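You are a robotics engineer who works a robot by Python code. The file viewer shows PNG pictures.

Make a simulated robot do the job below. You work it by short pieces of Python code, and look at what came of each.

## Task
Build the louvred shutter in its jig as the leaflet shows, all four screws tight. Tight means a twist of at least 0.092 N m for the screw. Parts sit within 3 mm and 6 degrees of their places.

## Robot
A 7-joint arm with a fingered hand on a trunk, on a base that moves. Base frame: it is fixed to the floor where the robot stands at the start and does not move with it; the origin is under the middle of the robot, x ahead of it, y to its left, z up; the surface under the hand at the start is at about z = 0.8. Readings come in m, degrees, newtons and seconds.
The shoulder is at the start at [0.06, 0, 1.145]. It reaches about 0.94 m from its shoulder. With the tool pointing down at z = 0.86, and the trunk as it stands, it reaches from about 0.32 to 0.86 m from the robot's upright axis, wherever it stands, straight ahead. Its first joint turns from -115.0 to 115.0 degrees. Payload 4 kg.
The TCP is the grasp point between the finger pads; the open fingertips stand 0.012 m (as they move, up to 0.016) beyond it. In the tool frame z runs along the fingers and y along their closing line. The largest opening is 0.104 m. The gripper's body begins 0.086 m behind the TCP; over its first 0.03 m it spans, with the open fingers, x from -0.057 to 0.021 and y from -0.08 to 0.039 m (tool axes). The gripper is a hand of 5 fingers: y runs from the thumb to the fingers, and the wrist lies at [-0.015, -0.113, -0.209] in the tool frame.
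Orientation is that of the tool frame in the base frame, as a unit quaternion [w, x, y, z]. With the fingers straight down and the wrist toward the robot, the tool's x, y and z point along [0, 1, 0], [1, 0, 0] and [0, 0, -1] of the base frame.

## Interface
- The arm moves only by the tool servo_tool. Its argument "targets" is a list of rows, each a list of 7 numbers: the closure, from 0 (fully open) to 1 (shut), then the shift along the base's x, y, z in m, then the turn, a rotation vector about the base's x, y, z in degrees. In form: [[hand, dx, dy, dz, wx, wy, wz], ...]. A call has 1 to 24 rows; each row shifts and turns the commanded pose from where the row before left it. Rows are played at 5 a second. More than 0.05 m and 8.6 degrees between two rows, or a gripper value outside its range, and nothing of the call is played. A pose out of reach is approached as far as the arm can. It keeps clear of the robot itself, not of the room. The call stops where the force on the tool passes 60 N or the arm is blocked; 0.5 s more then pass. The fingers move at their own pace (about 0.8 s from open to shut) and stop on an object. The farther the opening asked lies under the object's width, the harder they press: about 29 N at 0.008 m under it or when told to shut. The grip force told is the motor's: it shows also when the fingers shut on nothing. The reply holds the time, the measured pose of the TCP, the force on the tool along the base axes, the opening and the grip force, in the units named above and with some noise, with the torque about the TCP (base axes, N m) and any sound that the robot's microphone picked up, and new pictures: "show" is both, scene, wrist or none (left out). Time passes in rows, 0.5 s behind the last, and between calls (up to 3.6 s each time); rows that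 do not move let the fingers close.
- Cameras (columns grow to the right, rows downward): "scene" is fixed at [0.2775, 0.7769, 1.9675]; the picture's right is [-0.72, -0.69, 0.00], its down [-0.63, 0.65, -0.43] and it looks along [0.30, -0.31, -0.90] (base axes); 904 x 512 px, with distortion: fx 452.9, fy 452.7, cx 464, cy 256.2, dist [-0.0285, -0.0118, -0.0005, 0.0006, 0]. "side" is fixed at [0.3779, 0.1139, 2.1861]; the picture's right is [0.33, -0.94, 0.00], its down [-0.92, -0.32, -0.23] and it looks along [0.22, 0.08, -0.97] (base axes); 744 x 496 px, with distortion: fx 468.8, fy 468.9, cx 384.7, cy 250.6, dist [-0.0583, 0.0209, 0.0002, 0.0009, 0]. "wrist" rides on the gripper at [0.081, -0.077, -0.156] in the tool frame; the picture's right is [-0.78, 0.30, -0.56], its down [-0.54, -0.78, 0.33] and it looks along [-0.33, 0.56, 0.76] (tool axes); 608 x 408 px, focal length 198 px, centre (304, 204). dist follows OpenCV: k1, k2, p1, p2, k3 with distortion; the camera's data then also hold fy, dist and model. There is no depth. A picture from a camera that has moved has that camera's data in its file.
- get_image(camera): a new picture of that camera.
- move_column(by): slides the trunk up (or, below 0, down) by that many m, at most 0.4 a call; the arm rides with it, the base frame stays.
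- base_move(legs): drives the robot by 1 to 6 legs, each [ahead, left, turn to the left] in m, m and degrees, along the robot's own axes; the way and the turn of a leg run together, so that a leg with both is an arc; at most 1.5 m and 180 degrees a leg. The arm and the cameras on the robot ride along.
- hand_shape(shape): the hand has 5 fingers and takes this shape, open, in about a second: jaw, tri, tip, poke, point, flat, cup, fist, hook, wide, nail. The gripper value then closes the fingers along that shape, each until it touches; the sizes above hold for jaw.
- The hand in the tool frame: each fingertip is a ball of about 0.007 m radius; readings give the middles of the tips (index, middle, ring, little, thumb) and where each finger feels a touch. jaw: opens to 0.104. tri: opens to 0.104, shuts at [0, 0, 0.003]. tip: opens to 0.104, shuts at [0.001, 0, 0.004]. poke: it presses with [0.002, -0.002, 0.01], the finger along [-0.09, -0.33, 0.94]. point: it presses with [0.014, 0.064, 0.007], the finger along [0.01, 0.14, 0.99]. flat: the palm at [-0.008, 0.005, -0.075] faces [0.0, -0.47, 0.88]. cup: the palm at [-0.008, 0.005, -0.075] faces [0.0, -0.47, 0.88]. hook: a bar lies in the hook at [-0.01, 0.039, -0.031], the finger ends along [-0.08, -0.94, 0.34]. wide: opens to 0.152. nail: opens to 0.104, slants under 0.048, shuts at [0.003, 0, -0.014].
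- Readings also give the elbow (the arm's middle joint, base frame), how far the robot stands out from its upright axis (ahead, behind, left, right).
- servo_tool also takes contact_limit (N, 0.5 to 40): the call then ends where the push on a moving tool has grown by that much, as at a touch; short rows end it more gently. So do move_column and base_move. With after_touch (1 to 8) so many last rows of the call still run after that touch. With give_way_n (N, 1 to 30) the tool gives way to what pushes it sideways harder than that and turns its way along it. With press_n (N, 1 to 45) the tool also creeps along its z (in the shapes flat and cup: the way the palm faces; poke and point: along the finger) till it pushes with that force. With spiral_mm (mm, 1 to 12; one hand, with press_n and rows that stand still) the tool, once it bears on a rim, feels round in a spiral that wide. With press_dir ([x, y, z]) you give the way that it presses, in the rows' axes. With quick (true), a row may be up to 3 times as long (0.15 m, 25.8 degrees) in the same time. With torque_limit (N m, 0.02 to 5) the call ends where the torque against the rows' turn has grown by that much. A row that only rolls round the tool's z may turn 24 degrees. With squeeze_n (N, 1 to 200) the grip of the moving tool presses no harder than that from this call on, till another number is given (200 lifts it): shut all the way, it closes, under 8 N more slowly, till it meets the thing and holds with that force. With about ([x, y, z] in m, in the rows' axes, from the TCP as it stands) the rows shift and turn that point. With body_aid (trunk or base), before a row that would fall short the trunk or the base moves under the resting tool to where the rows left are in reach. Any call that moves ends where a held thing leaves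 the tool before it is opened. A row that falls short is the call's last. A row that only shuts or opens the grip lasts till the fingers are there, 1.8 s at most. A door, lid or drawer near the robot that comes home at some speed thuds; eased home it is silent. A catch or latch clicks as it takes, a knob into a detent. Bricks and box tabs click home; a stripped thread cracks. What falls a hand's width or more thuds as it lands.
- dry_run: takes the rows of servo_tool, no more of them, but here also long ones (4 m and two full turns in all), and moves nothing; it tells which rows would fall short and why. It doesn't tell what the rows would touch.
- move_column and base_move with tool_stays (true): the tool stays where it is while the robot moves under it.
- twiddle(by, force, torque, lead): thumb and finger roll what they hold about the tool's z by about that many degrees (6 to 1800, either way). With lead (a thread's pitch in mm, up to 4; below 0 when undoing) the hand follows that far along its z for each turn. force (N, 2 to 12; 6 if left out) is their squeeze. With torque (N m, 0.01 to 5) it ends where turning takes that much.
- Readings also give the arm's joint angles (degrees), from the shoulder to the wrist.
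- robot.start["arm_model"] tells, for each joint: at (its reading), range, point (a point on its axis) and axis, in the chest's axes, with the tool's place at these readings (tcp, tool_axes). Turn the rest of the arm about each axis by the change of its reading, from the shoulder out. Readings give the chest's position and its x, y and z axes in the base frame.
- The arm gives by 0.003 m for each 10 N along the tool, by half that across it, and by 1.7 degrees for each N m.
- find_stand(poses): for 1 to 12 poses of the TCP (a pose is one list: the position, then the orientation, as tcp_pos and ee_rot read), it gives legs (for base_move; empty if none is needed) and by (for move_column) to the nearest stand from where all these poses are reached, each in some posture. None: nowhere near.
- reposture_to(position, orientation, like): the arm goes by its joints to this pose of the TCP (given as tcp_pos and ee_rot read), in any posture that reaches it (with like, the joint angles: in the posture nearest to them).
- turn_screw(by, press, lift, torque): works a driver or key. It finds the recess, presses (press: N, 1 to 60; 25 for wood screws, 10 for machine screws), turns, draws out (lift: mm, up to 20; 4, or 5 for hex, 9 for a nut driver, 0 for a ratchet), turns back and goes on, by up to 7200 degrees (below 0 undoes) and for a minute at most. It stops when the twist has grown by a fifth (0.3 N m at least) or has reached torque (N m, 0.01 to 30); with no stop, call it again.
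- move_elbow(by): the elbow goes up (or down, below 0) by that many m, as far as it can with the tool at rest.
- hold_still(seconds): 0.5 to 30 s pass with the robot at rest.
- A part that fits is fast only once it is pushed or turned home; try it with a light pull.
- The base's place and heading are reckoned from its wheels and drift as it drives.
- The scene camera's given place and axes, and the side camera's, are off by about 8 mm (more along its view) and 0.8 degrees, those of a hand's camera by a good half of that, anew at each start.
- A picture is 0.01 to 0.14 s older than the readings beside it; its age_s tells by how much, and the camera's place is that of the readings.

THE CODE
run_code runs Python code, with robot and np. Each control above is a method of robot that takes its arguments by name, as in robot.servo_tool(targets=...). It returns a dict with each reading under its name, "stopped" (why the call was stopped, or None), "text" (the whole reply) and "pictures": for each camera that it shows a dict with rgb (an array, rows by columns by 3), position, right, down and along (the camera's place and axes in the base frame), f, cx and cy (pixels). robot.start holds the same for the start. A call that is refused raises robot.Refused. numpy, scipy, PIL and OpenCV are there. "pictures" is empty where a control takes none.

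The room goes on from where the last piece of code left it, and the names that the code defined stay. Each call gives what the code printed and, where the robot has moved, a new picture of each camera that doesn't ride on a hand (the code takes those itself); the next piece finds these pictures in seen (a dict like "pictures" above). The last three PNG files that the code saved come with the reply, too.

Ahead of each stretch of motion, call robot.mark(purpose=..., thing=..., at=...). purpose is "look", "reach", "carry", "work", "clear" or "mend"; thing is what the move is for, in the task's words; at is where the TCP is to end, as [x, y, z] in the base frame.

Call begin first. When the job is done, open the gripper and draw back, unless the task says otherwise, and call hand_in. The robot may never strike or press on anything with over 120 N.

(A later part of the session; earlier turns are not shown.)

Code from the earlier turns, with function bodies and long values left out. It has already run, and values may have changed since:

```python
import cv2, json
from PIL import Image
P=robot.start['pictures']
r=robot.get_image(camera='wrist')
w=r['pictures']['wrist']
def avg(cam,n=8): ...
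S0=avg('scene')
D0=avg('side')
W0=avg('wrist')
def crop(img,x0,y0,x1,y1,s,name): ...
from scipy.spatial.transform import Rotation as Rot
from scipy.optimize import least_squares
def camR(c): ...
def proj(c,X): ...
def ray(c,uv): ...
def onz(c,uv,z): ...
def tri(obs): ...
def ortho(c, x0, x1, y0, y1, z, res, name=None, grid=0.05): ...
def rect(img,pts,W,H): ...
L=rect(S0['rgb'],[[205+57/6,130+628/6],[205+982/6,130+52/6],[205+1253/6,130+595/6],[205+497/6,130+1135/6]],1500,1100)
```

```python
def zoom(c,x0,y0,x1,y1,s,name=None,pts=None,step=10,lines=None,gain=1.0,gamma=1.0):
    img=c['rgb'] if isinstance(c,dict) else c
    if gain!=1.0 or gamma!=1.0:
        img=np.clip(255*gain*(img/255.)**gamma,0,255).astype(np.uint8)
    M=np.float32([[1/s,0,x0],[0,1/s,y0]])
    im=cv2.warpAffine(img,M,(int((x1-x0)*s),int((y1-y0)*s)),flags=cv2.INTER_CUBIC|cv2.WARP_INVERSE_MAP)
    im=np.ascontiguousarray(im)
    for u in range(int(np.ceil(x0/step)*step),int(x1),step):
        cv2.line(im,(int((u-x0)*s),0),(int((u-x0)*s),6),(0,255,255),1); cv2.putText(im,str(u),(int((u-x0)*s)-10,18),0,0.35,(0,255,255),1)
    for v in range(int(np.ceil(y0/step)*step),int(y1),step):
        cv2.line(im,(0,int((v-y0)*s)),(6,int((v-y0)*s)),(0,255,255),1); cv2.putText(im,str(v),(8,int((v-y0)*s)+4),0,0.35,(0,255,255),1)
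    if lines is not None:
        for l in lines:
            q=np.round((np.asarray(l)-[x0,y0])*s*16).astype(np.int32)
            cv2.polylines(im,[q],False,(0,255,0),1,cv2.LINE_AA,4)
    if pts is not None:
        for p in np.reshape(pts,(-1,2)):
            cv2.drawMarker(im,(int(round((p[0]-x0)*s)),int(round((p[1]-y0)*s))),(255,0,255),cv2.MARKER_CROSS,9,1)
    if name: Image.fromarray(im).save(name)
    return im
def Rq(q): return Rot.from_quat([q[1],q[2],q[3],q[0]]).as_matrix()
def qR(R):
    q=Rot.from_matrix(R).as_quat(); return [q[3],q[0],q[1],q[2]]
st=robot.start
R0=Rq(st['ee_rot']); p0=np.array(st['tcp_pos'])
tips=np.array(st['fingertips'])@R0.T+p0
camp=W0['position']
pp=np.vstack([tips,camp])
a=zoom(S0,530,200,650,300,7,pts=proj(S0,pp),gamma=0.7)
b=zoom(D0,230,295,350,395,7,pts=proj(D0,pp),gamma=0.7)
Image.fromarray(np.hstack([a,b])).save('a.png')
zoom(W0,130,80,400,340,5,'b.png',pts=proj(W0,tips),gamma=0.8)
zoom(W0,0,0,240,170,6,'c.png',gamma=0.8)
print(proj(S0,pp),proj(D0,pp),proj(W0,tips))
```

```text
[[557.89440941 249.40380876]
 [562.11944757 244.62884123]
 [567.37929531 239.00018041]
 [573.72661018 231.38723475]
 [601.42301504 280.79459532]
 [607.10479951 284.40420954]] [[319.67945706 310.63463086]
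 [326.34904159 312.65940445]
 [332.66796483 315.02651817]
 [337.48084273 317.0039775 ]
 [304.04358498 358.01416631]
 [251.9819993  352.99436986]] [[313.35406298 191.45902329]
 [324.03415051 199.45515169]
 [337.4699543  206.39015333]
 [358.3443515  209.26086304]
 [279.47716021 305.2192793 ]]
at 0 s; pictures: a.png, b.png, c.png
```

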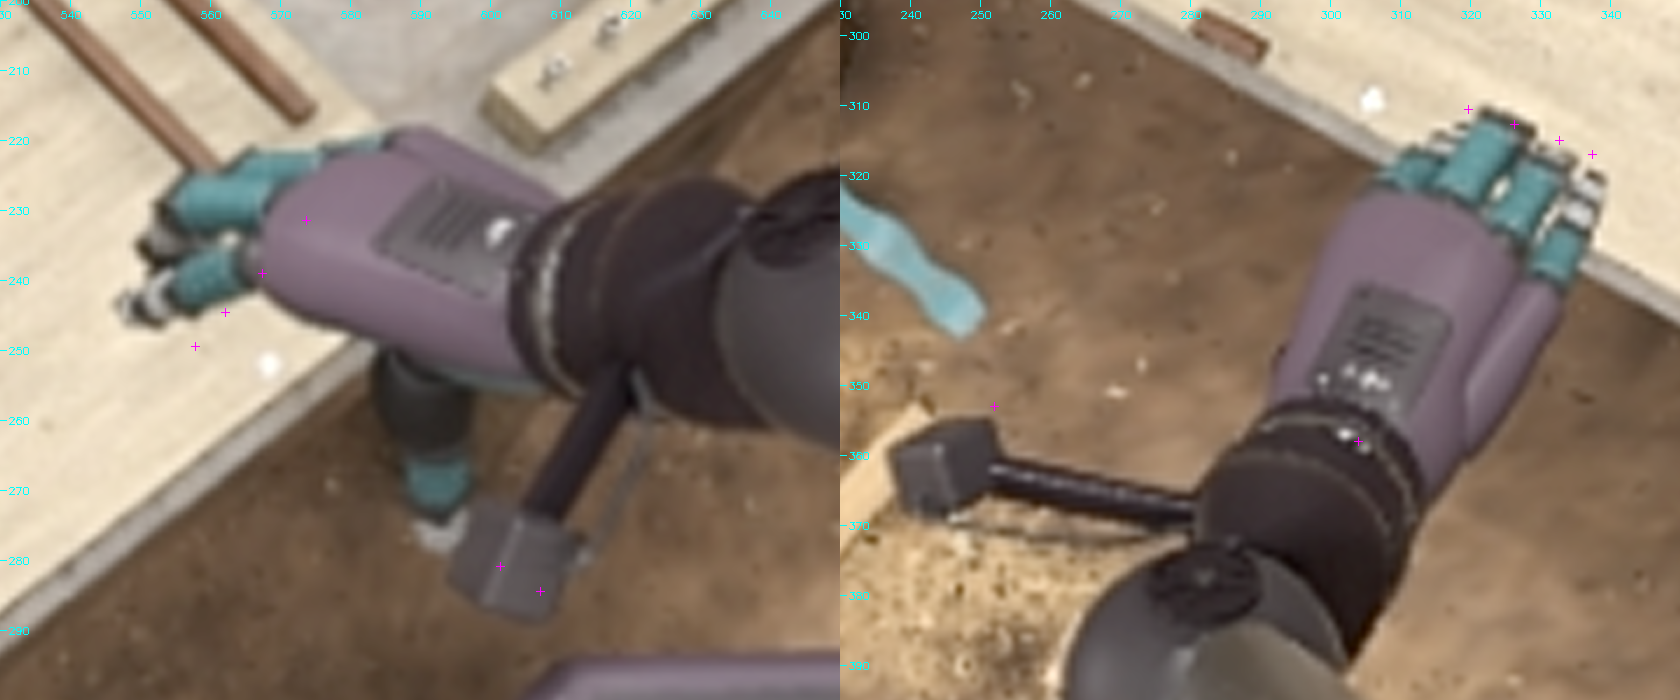

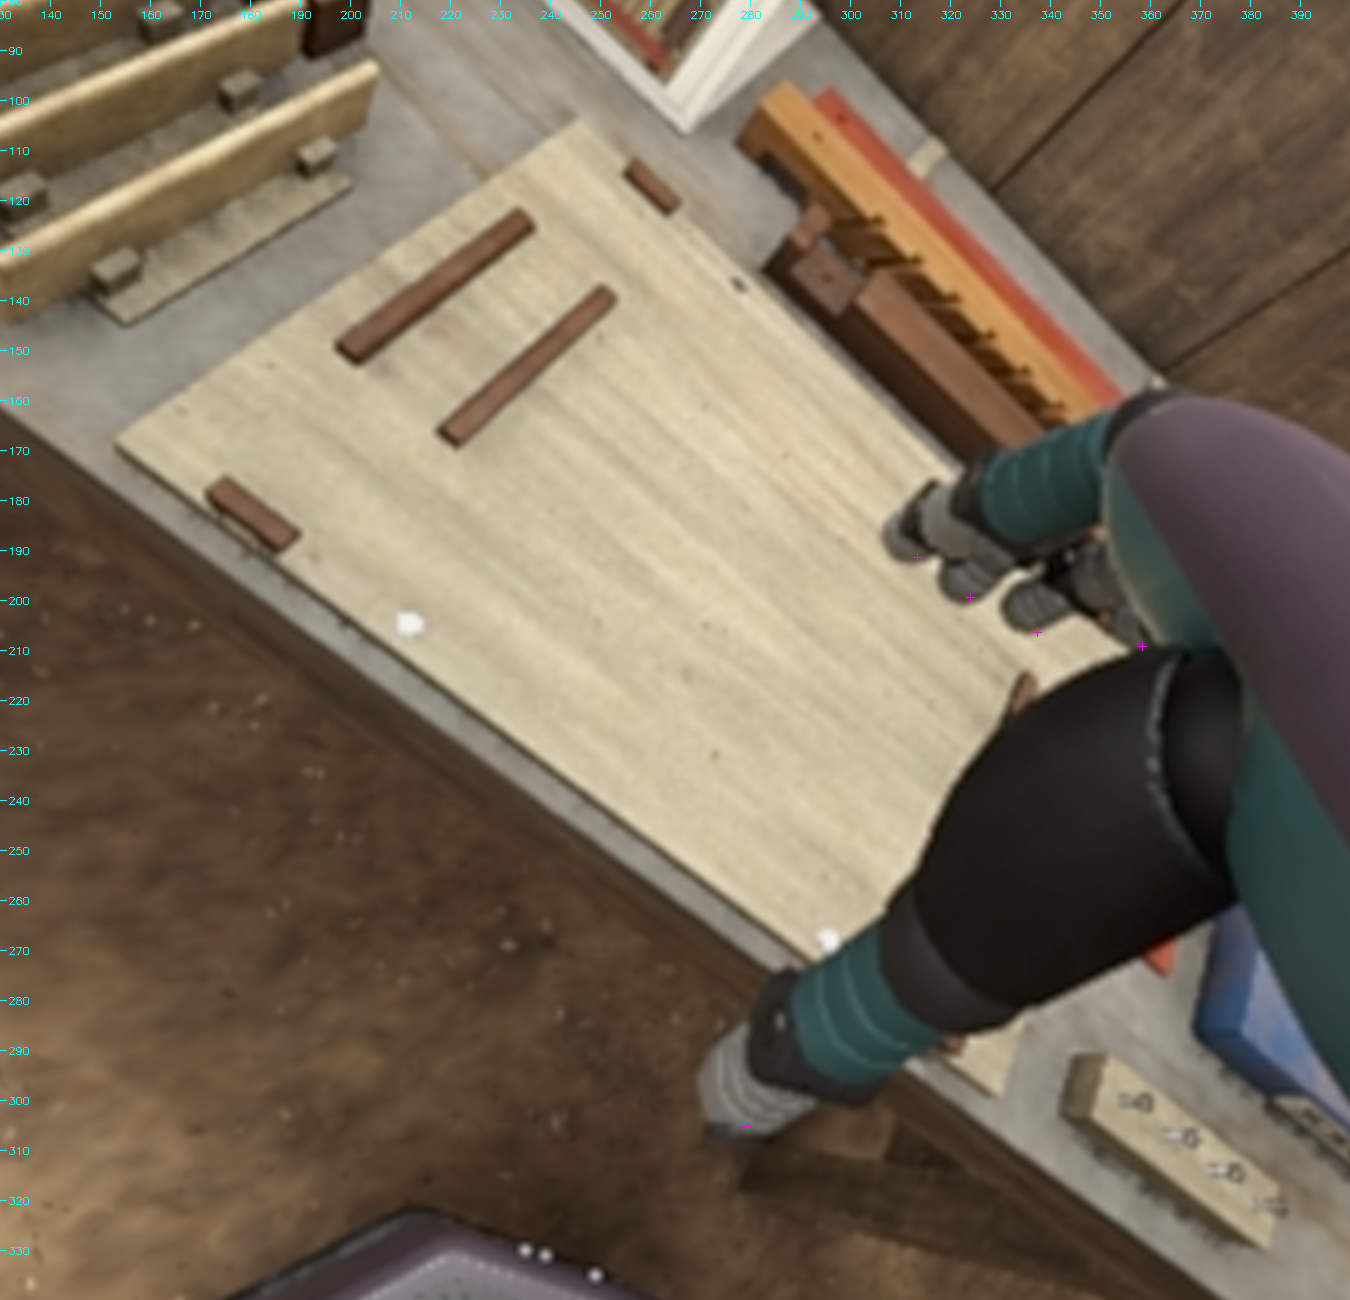

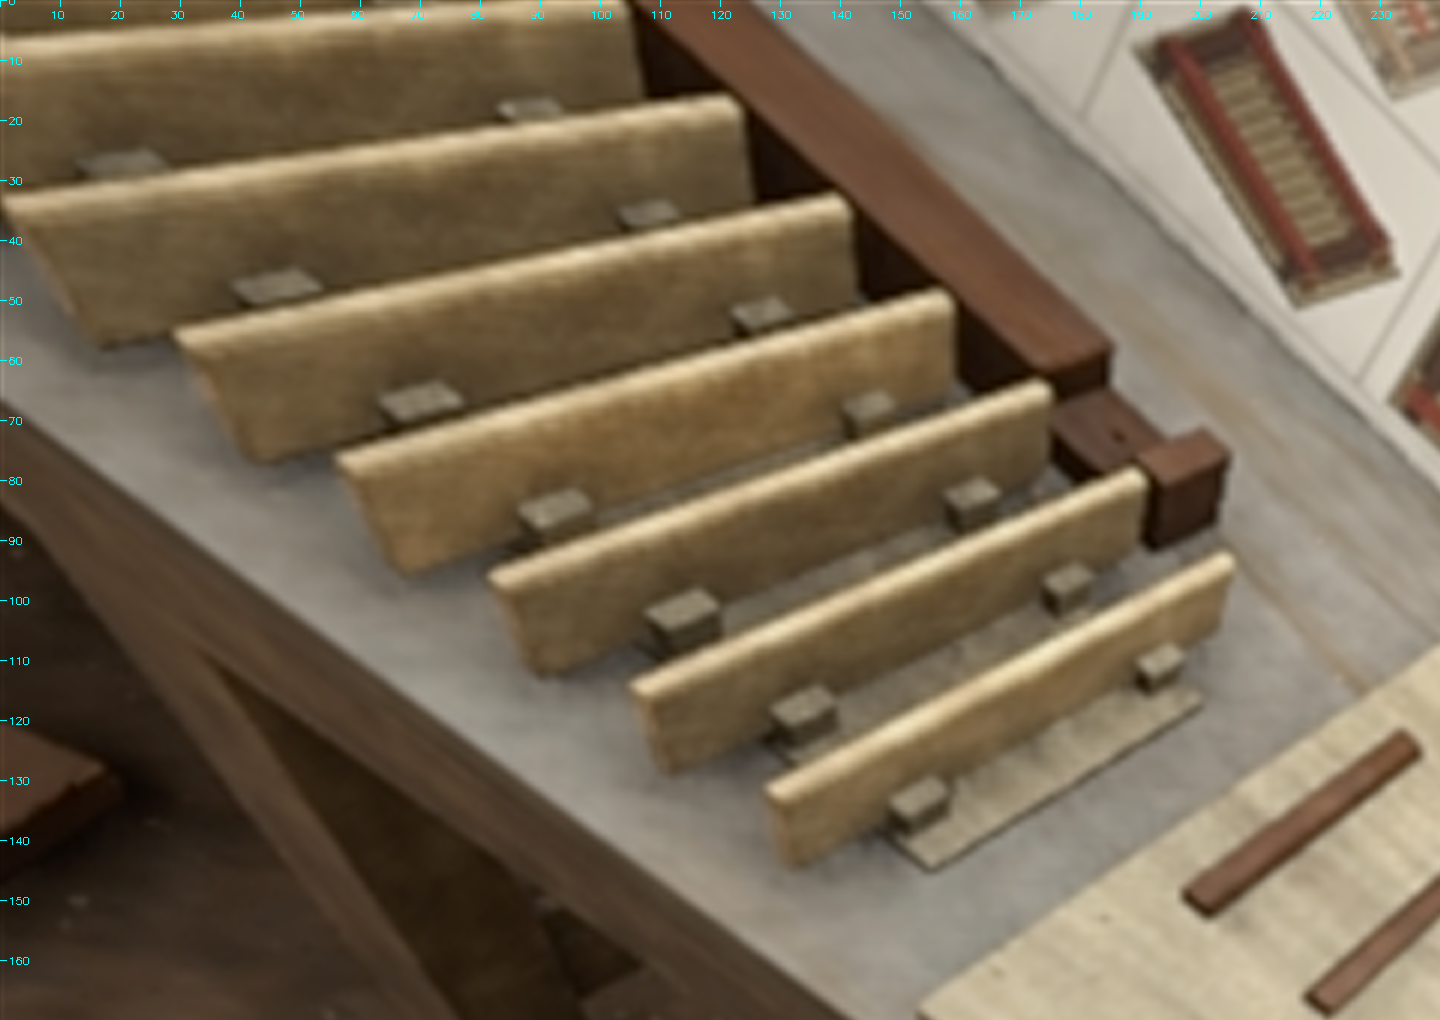

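```python
def gray(c): 
    f=c.get('f32',c['rgb']).astype(np.float32); return f.mean(2)
def blob(c,uv,sign=-1,r=3,sig0=1.0):
    g=gray(c); u,v=int(round(uv[0])),int(round(uv[1]))
    U,V=np.meshgrid(np.arange(u-r,u+r+1),np.arange(v-r,v+r+1))
    I=g[v-r:v+r+1,u-r:u+r+1]
    w=np.exp(-((U-uv[0])**2+(V-uv[1])**2)/(2*(0.8*r)**2))
    def f(p): return (w*(p[4]+p[3]*np.exp(-((U-p[0])**2+(V-p[1])**2)/(2*p[2]**2))-I)).ravel()
    s=least_squares(f,[uv[0],uv[1],sig0,sign*40,np.median(I)],loss='soft_l1',f_scale=4)
    return s.x[:2] if np.hypot(*(s.x[:2]-uv))<2.0 else np.array(uv,float)
obs0={
'S0':dict(c1L=(407.6,192.6),c1R=(497.6,135.2),s1L=(419,202.8),s1R=(510.4,143.4),r1L=(448,210.2),r1R=(499,176),c2F=(507,119.2),c2N=(583.6,189.8),s2L=(549.6,94.6),s2R=(625.8,53),r2L=(332.2,334.8),r2R=(394.2,291.1),jFL=(449.8,229.2),jFR=(507.6,189.2),jNL=(509.7,297.4),jNR=(568.3,252),dtop=(575.8,85),ytop=(592.4,79.4)),
'D0':dict(c1L=(368.1,180.6),c1R=(470.4,230.6),s1L=(359.1,194.4),s1R=(463.1,245.9),r1L=(366.1,222.1),r1R=(424.1,251.1),c2F=(497.1,231.9),c2N=(448.9,336.1),s2L=(545.4,260.4),s2R=(652.6,321.1),jFL=(348.9,232.1),jFR=(413.9,264.9),jNR=(372.4,344.9),jNL=(306,309.3),dtop=(523.9,276.6),ytop=(550.4,291.6),r2L=tuple(proj(D0,[0.708,0.787,0.8])),r2R=tuple(proj(D0,[0.680,0.590,0.8]))),
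'W0':dict(jNL=(212,204.5),jNR=(295.6,267.7),jFL=(277.7,136.9),r1L=(295.6,135.6),s1L=(293.4,107),c1L=(298.4,103.8),r2R=(186.5,72.7))}
V={'S0':S0,'D0':D0,'W0':W0}
for k,o in obs0.items():
    for n,uv in o.items():
        sg=1 if (n[0]=='j' and not (k=='W0' and n=='jFL')) or n=='dtop' else -1
        if k=='S0' and n in('jFL','jFR'): o[n]=np.array(uv); continue
        b=blob(V[k],np.array(uv),sg,2 if sg<0 else 3); 
        print(k,n,np.round(b-uv,2),end='; ')
        o[n]=b
zoom(S0,405,160,600,335,7,'a.png',pts=list(obs0['S0'].values()))
zoom(D0,265,200,480,375,7,'b.png',pts=list(obs0['D0'].values()))
```

```text
S0 c1L [-0.12 -0.02]; S0 c1R [-0.15  0.05]; S0 s1L [-0.06 -0.04]; S0 s1R [0.04 0.02]; S0 r1L [ 0.32 -0.15]; S0 r1R [-0.07 -0.02]; S0 c2F [-0.07 -0.22]; S0 c2N [-0.09  0.05]; S0 s2L [-0.03  0.13]; S0 s2R [-0.2   0.14]; S0 r2L [-0.13 -0.  ]; S0 r2R [-0.04 -0.12]; S0 jNL [0.12 0.3 ]; S0 jNR [0.12 0.04]; S0 dtop [ 0.04 -0.02]; S0 ytop [-0.21 -0.32]; D0 c1L [-0.25 -0.01]; D0 c1R [-0.07 -0.02]; D0 s1L [-0.05  0.01]; D0 s1R [-0.03  0.02]; D0 r1L [0.13 0.03]; D0 r1R [-0.22 -0.16]; D0 c2F [-0.2  -0.09]; D0 c2N [-0.05 -0.12]; D0 s2L [-0.11  0.11]; D0 s2R [-0.08 -0.02]; D0 jFL [-0.37  0.23]; D0 jFR [-0.15 -0.26]; D0 jNR [-0.12 -0.32]; D0 jNL [-0.01  0.15]; D0 dtop [-0.07  0.16]; D0 ytop [-0.06  0.04]; D0 r2L [0.82 0.36]; D0 r2R [ 0.14 -0.12]; W0 jNL [-0.23  0.16]; W0 jNR [-0.09 -0.33]; W0 jFL [0.01 0.02]; W0 r1L [-0.68 -0.17]; W0 s1L [-0.09  0.33]; W0 c1L [0. 0.]; W0 r2R [0. 0.];
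at 0 s; pictures: a.png, b.png
```

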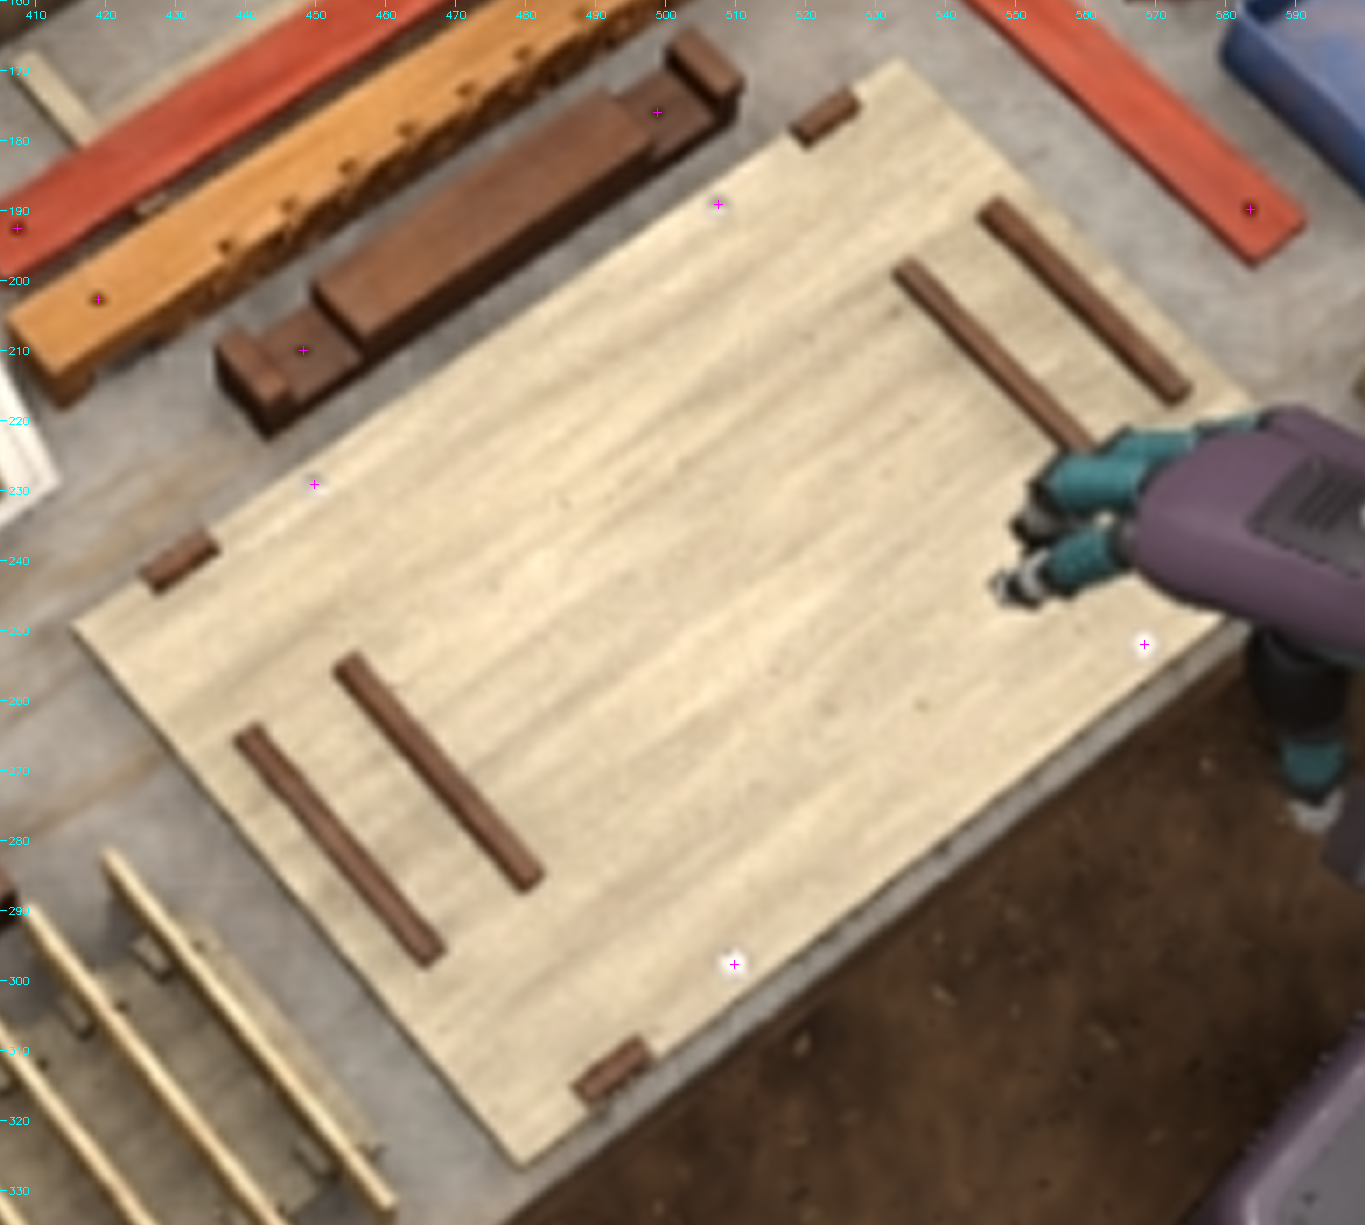

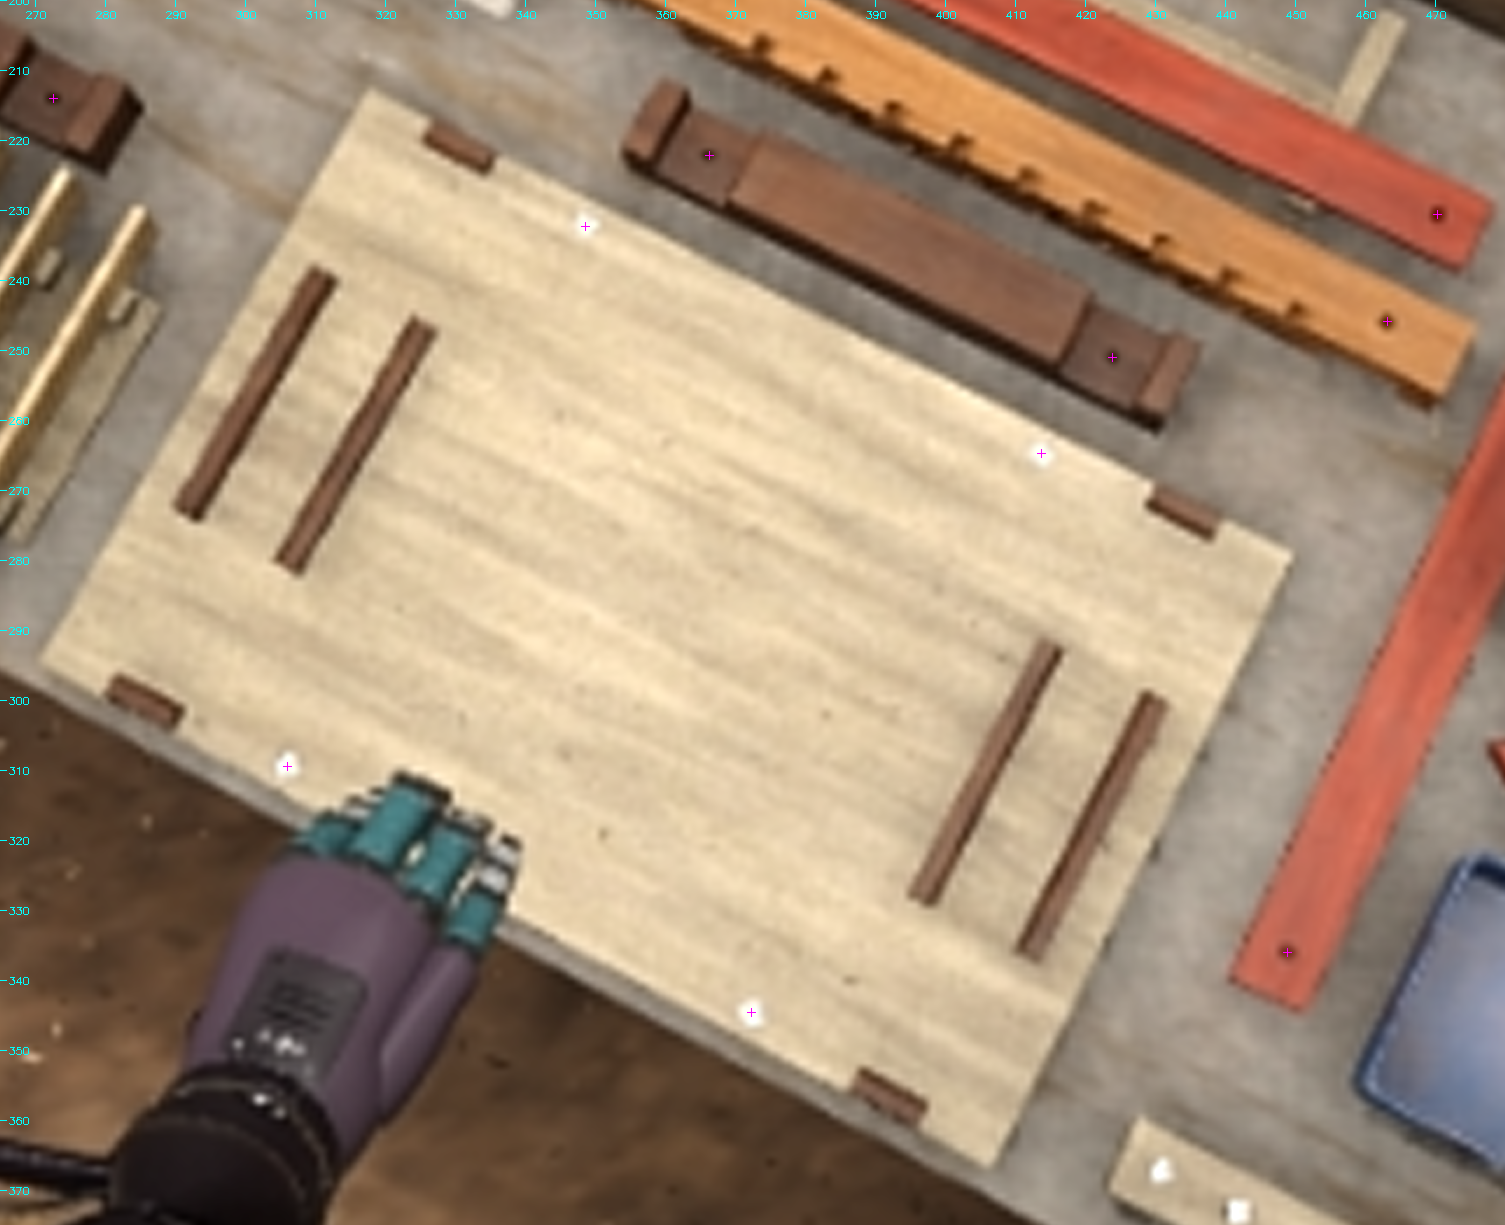

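```python
def adj(c,p):
    c=dict(c); R=Rot.from_rotvec(p[3:6]).as_matrix()
    c['position']=np.array(c['position'])+p[:3]
    M=camR(c); U,_,Vt=np.linalg.svd(M); M=U@Vt
    M=M@R.T; c['right'],c['down'],c['along']=M
    return c
# jig corners (top)
obs0['S0'].update(kFL=np.array([405+72/7,160+625/7]),kFR=np.array([405+900/7,160+56/7]),kNL=np.array([405+523/7,160+1167/7]))
obs0['D0'].update(kFL=np.array([265+371/7,200+85/7]),kFR=np.array([265+1294/7,200+554/7]),kNL=np.array([265+38/7,200+659/7]),kNR=np.array([265+992/7,200+1168/7]))
obs0['W0'].update(kFL=np.array([130+580/5,80+117/5]),kNL=np.array([130+114/5,80+440/5]),kNR=np.array([130+1002/5,80+1094/5]))
names=sorted({n for o in obs0.values() for n in o})
X0={n:tri([(V[k],o[n]) for k,o in obs0.items() if n in o])[0] for n in names}
known=[('S0',tips[0],(549.5,243.5),1),('S0',tips[4],(592.3,276),1),('S0',tips[1],(552.5,237.5),1.5),('W0',tips[0],(311.5,187.5),.7),('W0',tips[1],(323,195),.7),('W0',tips[2],(336,201),.7),('W0',tips[4],(277,299.5),1),('D0',camp+0*W0['along'],(246,362),2),('S0',camp,(600,279),2)]
def res(p):
    C={k:adj(V[k],p[6*i:6*i+6]) for i,k in enumerate(['S0','D0','W0'])}
    X=dict(zip(names,p[18:].reshape(-1,3))); r=[]
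    for k,o in obs0.items():
        for n,uv in o.items(): r+=list((proj(C[k],X[n])-uv)/(0.5 if n[0]=='k' else 0.2))
    for k,x,uv,s in known: r+=list((proj(C[k],x)-uv)/s)
    r+=list(p[0:3]/.008)+list(p[3:6]/.014)+list(p[6:9]/.008)+list(p[9:12]/.014)+list(p[12:15]/.004)+list(p[15:18]/.008)
    for g in (['kFL','kFR','kNL','kNR','jFL','jFR','jNL','jNR'],['r1L','r1R','r2L','r2R'],['s1L','s1R','s2L','s2R'],['c2F','c2N'],['c1L','c1R']):
        z=np.array([X[n][2] for n in g]); r+=list((z-z.mean())/.0005)
    return np.array(r)
s=least_squares(res,np.r_[np.zeros(18),np.concatenate([X0[n] for n in names])],loss='soft_l1',x_scale=.01)
print(s.cost,len(s.fun)); 
for i in range(3): print(np.round(s.x[6*i:6*i+3]*1000,1),np.round(np.degrees(s.x[6*i+3:6*i+6]),2))
XW=dict(zip(names,s.x[18:].reshape(-1,3)))
for n in names: print(n,np.round(XW[n],4))
for a,b in [('c1L','c1R'),('c2F','c2N'),('s1L','s1R'),('s2L','s2R'),('r1L','r1R'),('r2L','r2R'),('kFL','kFR'),('kNL','kNR'),('kFL','kNL'),('kFR','kNR'),('jFL','jFR'),('jFL','jNL')]:
    d=XW[a]-XW[b]; print(a,b,round(np.linalg.norm(d),4),round(np.degrees(np.arctan2(d[1],d[0])),2))
S1=adj(S0,s.x[:6]); D1=adj(D0,s.x[6:12]); W1=adj(W0,s.x[12:18])
```

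```text
18.76531796655765 162
[ 4. -2. -2.] [-0.07  1.24 -0.41]
[ 6.1 -6.  -7. ] [ 0.33 -0.44  0.03]
[-2.9 -3.8 -0. ] [-0.01  0.21 -0.07]
c1L [0.8936 0.3464 0.812 ]
c1R [ 0.8439 -0.0018  0.812 ]
c2F [ 0.8709 -0.0808  0.8018]
c2N [ 0.5221 -0.0365  0.8018]
dtop [ 0.7027 -0.1478  1.0207]
jFL [0.718  0.3458 0.8079]
jFR [0.6878 0.1268 0.8078]
jNL [0.4558 0.3828 0.8076]
jNR [0.4254 0.1646 0.8077]
kFL [0.7449 0.4582 0.8076]
kFR [0.6813 0.0119 0.8077]
kNL [0.4608 0.4978 0.8076]
kNR [0.3991 0.0506 0.8078]
r1L [0.7641 0.3057 0.8125]
r1R [0.7366 0.1117 0.8124]
r2L [0.721  0.7801 0.8124]
r2R [0.6937 0.5865 0.8126]
s1L [0.8352 0.354  0.83  ]
s1R [0.785  0.0061 0.83  ]
s2L [ 0.8236 -0.2374  0.83  ]
s2R [ 0.7536 -0.5812  0.83  ]
ytop [ 0.696  -0.2297  0.9907]
c1L c1R 0.3517 81.87
c2F c2N 0.3517 -7.23
s1L s1R 0.3515 81.78
s2L s2R 0.3508 78.48
r1L r1R 0.196 81.94
r2L r2R 0.1955 81.98
kFL kFR 0.4509 81.89
kNL kNR 0.4514 82.14
kFL kNL 0.2868 -7.92
kFR kNR 0.2849 -7.82
jFL jFR 0.221 82.16
jFL jNL 0.2648 -8.04
at 0 s; pictures: none, as the robot has not moved
```

```python
def Rz(a): return Rot.from_euler('z',a,degrees=True).as_matrix()
def Rx(a): return Rot.from_euler('x',a,degrees=True).as_matrix()
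def Ry(a): return Rot.from_euler('y',a,degrees=True).as_matrix()
J0=np.array([0.5717,0.2550,0.0]); JA=-8.0
def toJ(c,J0=J0,JA=JA):
    c=dict(c); R=Rz(JA)
    c['position']=R.T@(c['position']-J0)
    for k in('right','down','along'): c[k]=R.T@c[k]
    return c
def plane(c,o,ex,ey,x0,x1,y0,y1,res,name=None,grid=0.02,gamma=1.0):
    xs=np.arange(x0,x1,res); ys=np.arange(y1,y0,-res)
    X,Y=np.meshgrid(xs,ys)
    P=np.asarray(o,float)+X[...,None]*np.asarray(ex,float)+Y[...,None]*np.asarray(ey,float)
    uv=proj(c,P).astype(np.float32)
    img=c['rgb'] if gamma==1 else np.clip(255*(c['rgb']/255.)**gamma,0,255).astype(np.uint8)
    im=np.ascontiguousarray(cv2.remap(img,uv[...,0],uv[...,1],cv2.INTER_CUBIC))
    if grid:
        for g in np.arange(np.ceil(x0/grid)*grid,x1,grid):
            u=int(round((g-x0)/res)); cv2.line(im,(u,0),(u,8),(0,255,255),1); cv2.putText(im,'%d'%round(g*1000),(u-12,20),0,0.4,(0,255,255),1)
        for g in np.arange(np.ceil(y0/grid)*grid,y1,grid):
            v=int(round((y1-g)/res)); cv2.line(im,(0,v),(8,v),(0,255,255),1); cv2.putText(im,'%d'%round(g*1000),(10,v+4),0,0.4,(0,255,255),1)
    if name: Image.fromarray(im).save(name)
    return im
SJ,DJ,WJ=toJ(S1),toJ(D1),toJ(W1)
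for n in names: print(n,np.round(Rz(JA).T@(XW[n]-J0)*1000,1))
ims=[plane(c,[0.2216,0,0],[0,-1,0],[0,0,1],-0.19,0.28,0.78,0.85,0.0003,gamma=0.6) for c in (SJ,DJ,WJ)]
Image.fromarray(np.vstack(ims)).save('a.png')
ortho(DJ,-0.2,0.42,-0.5,0.68,0.81,0.0007,'b.png',0.05)
```

```text
c1L [306.1 135.3 812. ]
c1R [ 305.3 -216.4  812. ]
c2F [ 343.1 -290.8  801.8]
c2N [  -8.6 -295.6  801.8]
dtop [ 185.8 -380.7 1020.7]
jFL [132.2 110.2 807.9]
jFR [ 132.8 -110.8  807.8]
jNL [-132.6  110.4  807.6]
jNR [-132.3 -109.9  807.7]
kFL [143.2 225.4 807.6]
kFR [ 142.4 -225.5  807.7]
kNL [-143.6  225.   807.6]
kNR [-142.5 -226.4  807.8]
r1L [183.5  77.  812.5]
r1R [ 183.3 -119.   812.4]
r2L [ 74.7 540.8 812.4]
r2R [ 74.7 345.3 812.6]
s1L [247.2 134.7 830. ]
s1R [ 245.8 -216.8  830. ]
s2L [ 318.  -452.6  830. ]
s2R [ 296.5 -802.7  830. ]
ytop [ 190.6 -462.7  990.7]
at 0 s; pictures: a.png, b.png
```

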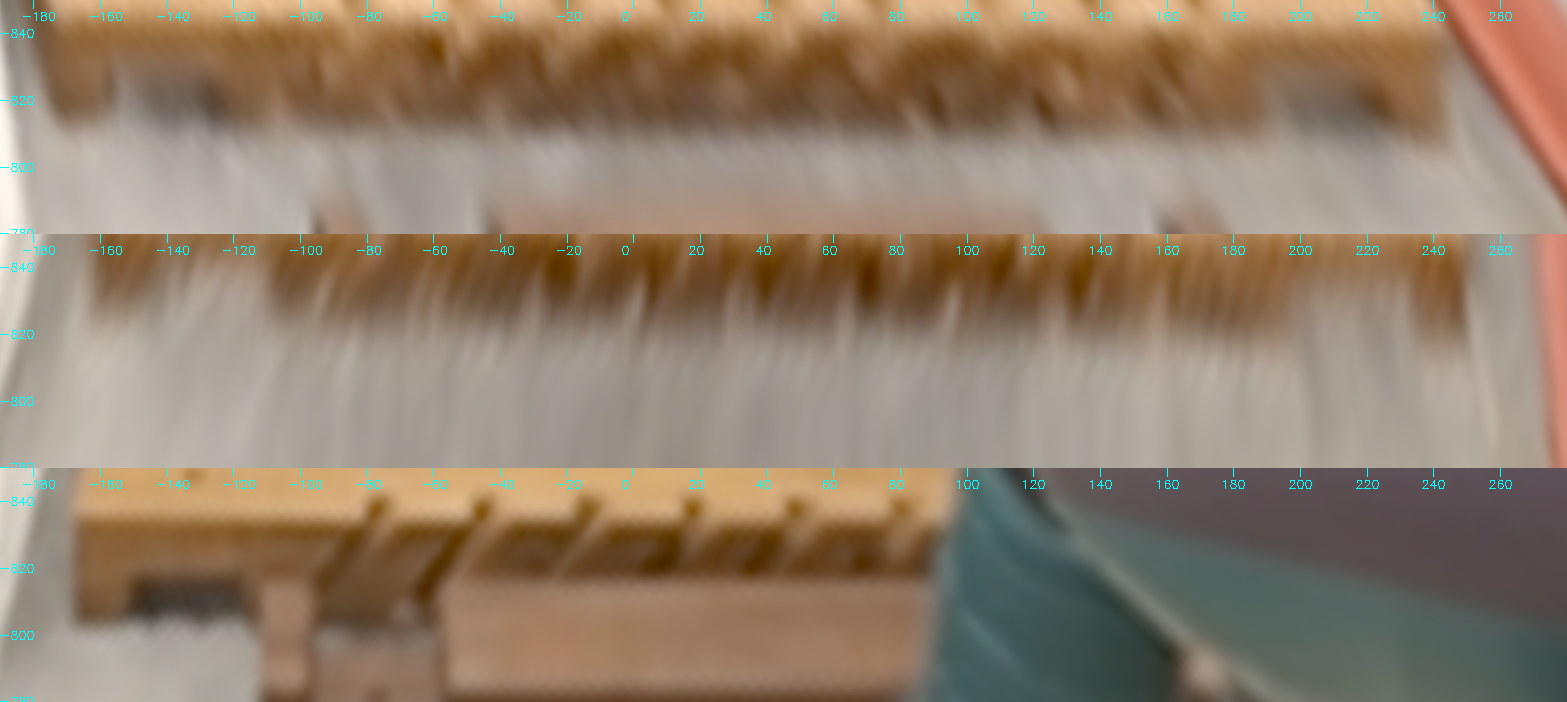

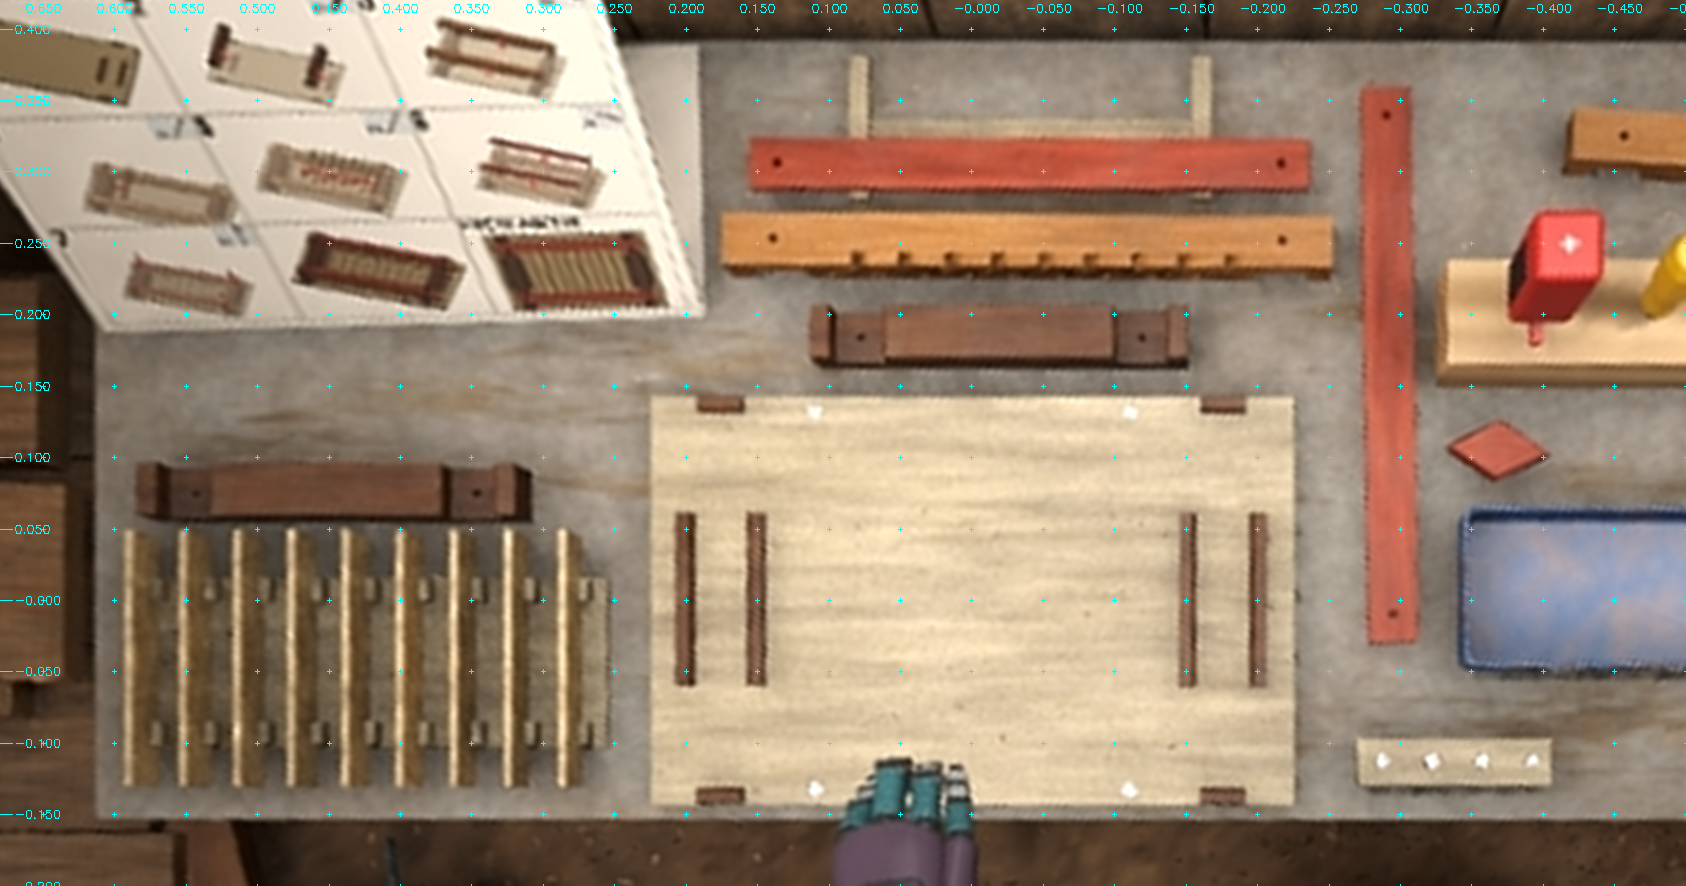

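```python
a=ortho(SJ,-1.2,0.3,-1.0,1.2,0.0,0.0025,None,0.2); b=ortho(DJ,-1.2,0.3,-1.0,1.2,0.0,0.0025,None,0.2)
Image.fromarray(np.hstack([a,b])).save('a.png')
AM=robot.start['arm_model']
def fk(q,full=False):
    R=np.eye(3); t=np.zeros(3); pts=[]
    for i in range(7):
        ax=np.array(AM['axis'][i]); ax/=np.linalg.norm(ax); p=np.array(AM['point'][i])
        pts.append(R@p+t)
        Ri=Rot.from_rotvec(ax*np.radians(q[i]-AM['at'][i])).as_matrix()
        t=t+R@(p-Ri@p); R=R@Ri
    out=(R@np.array(AM['tcp'])+t, R@np.array(AM['tool_axes']).T)
    return out+(pts,) if full else out
lo=np.array(AM['range'])[:,0]; hi=np.array(AM['range'])[:,1]
def ik(p,R,q0):
    def f(q):
        pp,RR=fk(q); return np.r_[(pp-p)*1000,np.degrees(Rot.from_matrix(RR@R.T).as_rotvec())*5,(q-q0)*0.01,((q-(lo+hi)/2)/(hi-lo)*2)**6*2]
    s=least_squares(f,np.clip(q0,lo+.1,hi-.1),bounds=(lo,hi)); return s.x,np.abs(s.fun[:6]).max()
RD=np.array([[0,1,0],[1,0,0],[0,0,-1.]]).T
def RT(psi,tilt=0): return Rx(tilt)@Rz(psi)@RD
poses=[('rail1',[.183,-.021,.815],RT(0)),('pocketR+',[0,-.176,.825],RT(90)),('pocketR-',[0,-.176,.825],RT(-90)),('rail2',[.075,.443,.815],RT(0)),('pocketL+',[0,.176,.825],RT(90)),('stile1',[.246,-.04,.815],RT(0)),('far',[.098,0,.825],RT(0)),('near',[-.098,0,.825],RT(0)),('slat1',[-.04,.278,.83],RT(90)),('slat9',[-.04,.582,.83],RT(90)),('slot1',[0,.12,.83],RT(90,35)),('slot9',[0,-.14,.83],RT(90,35)),('strip1',[.306,-.04,.81],RT(0)),('strip2',[.167,-.293,.803],RT(-90)),('strip2',[.167,-.293,.803],RT(90)),('driver',[.186,-.38,.98],RT(0)),('screw',[-.11,-.29,1.0],RT(0)),('holeNL',[-.098,.176,1.03],RT(0))]
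for base in ([-0.50,0.0],):
  for n,p,R in poses:
    q,e=ik(np.array(p)-[base[0],base[1],1.1445],R,np.array(AM['at']))
    print(n,np.round(q),round(e,1),np.round(fk(q,True)[2][3],2))
for i in range(3):
    w=robot.get_image(camera='wrist'); print(w.keys(),w['pictures']['wrist']['position'],w['pictures']['wrist']['right'])
```

```text
rail1 [  17.   64.   19.   83. -104.    9.   88.] 0.0 [ 0.36 -0.09  0.15]
pocketR+ [  19.   66.  -22.   76. -127.  -75.   27.] 0.0 [ 0.36 -0.1   0.14]
pocketR- [ -7.  56. -19. 101. -46.  30. 128.] 0.0 [0.35 0.03 0.2 ]
rail2 [-37.  72.  19.  62. -76.  41.  97.] 0.0 [0.33 0.2  0.11]
pocketL+ [  -7.   56.    1.   95. -119.  -42.   46.] 0.0 [0.35 0.03 0.2 ]
stile1 [  -7.   72.  -23.   66. -106.  -18.  120.] 0.0 [0.39 0.04 0.11]
far [  33.   64.   40.  102. -129.   28.  100.] 0.0 [ 0.32 -0.17  0.16]
near [  63.   78.   56.  137. -152.   58.  100.] 0.0 [ 0.22 -0.31  0.07]
slat1 [ -15.   55.    9.   98. -115.  -31.   51.] 0.0 [0.34 0.07 0.2 ]
slat9 [ -55.   76.  -16.   49. -117.  -40.  100.] 0.0 [0.25 0.28 0.09]
slot1 [  21.   72.   12.   87. -118.  -69.   26.] 0.0 [ 0.37 -0.12  0.11]
slot9 [  39.   81.    3.   58. -133.  -97.   33.] 0.0 [ 0.33 -0.22  0.06]
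strip1 [ -10.   84.  -41.   45. -108.  -30.  140.] 0.0 [0.4  0.06 0.04]
strip2 [ 21.  77.   9.  51. -57.  54. 106.] 0.0 [ 0.38 -0.12  0.08]
strip2 [  33.   99.  -36.    2. -113.  -95.   55.] 26.8 [ 0.35 -0.19 -0.06]
driver [ 57.  75.  63.  44. -45.  48. -25.] 0.0 [ 0.24 -0.29  0.09]
screw [  40.   24.  -16.  114. -113.  -39.   73.] 0.0 [ 0.17 -0.09  0.32]
holeNL [ -9.   7.  27. 130. -65.  26.  91.] 0.0 [0.1  0.01 0.35]
dict_keys(['stopped', 'text', 'taken', 'pictures']) [0.3006 0.3773 1.2027] [ 0.2971 -0.776   0.5563]
dict_keys(['stopped', 'text', 'taken', 'pictures']) [0.3006 0.3773 1.2027] [ 0.2971 -0.776   0.5563]
dict_keys(['stopped', 'text', 'taken', 'pictures']) [0.3006 0.3773 1.2027] [ 0.2971 -0.776   0.5563]
at 0 s; pictures: a.png
```

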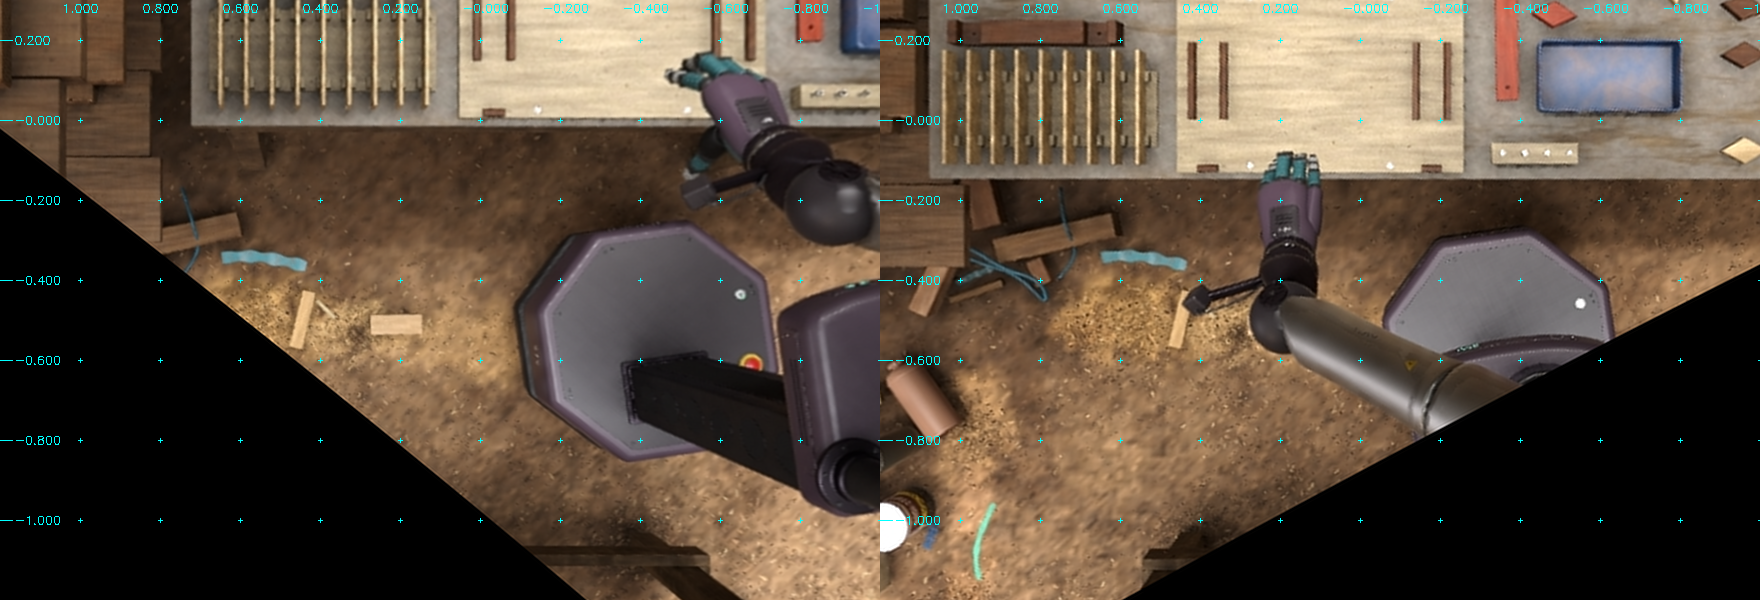

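```python
a=zoom(S0,460,420,560,512,8); b=zoom(W0,20,280,120,372,8)
Image.fromarray(np.hstack([a,b])).save('a.png')
zoom(W0,200,290,608,408,3,'b.png',gamma=0.6)
def stand_test(bx,by,h,cz,poses):
  for n,p,R in poses:
    Rb=Rz(h); q,e=ik(Rb.T@(np.array(p)-[bx,by,cz]),Rb.T@R,np.array(AM['at']))
    print(n,np.round(q),round(e,1),np.round(fk(q,True)[2][3],2))
stand_test(-0.43,-0.14,22.5,1.09,poses)
```

```text
rail1 [  27.   51.   20.   99. -110.   19.  108.] 0.0 [ 0.3  -0.13  0.22]
pocketR+ [  32.   47.  -17.  104. -126.  -63.   26.] 0.0 [ 0.27 -0.14  0.24]
pocketR- [ -9.  44. -26. 116. -34.  35. 131.] 0.0 [0.3  0.03 0.25]
rail2 [-28.  75.  21.  46. -66.  55.  90.] 0.0 [0.36 0.16 0.09]
pocketL+ [   2.   46.    6.  103. -114.  -32.   56.] 0.0 [ 0.31 -0.01  0.24]
stile1 [  -2.   58.  -26.   85. -101.  -12.  123.] 0.0 [0.36 0.01 0.18]
far [  34.   47.   34.  115. -122.   31.  120.] 0.0 [ 0.27 -0.15  0.24]
near [  46.   55.   56.  147. -133.   66.  137.] 0.0 [ 0.26 -0.21  0.2 ]
slat1 [ -11.   47.    8.   99. -112.  -25.   66.] 0.0 [0.31 0.05 0.24]
slat9 [-26.  89.  62.  23. -47.  46. -28.] 0.0 [0.37 0.15 0.01]
slot1 [  39.   62.   23.  106. -106.  -54.   19.] 0.0 [ 0.3  -0.19  0.16]
slot9 [  56.   62.    3.   93. -127.  -84.   22.] 0.0 [ 0.23 -0.26  0.16]
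strip1 [ 30.  65.  24.  69. -68.  21.  56.] 0.0 [ 0.33 -0.16  0.15]
strip2 [ 26.  58.  -4.  80. -47.  48. 118.] 0.0 [ 0.33 -0.13  0.18]
strip2 [  40.   74.  -24.   51. -126.  -85.   43.] 0.0 [ 0.32 -0.22  0.1 ]
driver [ 86.  51.  54.  80. -36.  33. -10.] 0.0 [ 0.08 -0.27  0.22]
screw [ 35.  -5. -37. 135.  49.  33. -88.] 0.0 [0.03 0.02 0.35]
holeNL [-11.   7.  28. 119. -51.  48.  94.] 0.0 [0.1  0.01 0.35]
at 0 s; pictures: a.png, b.png
```

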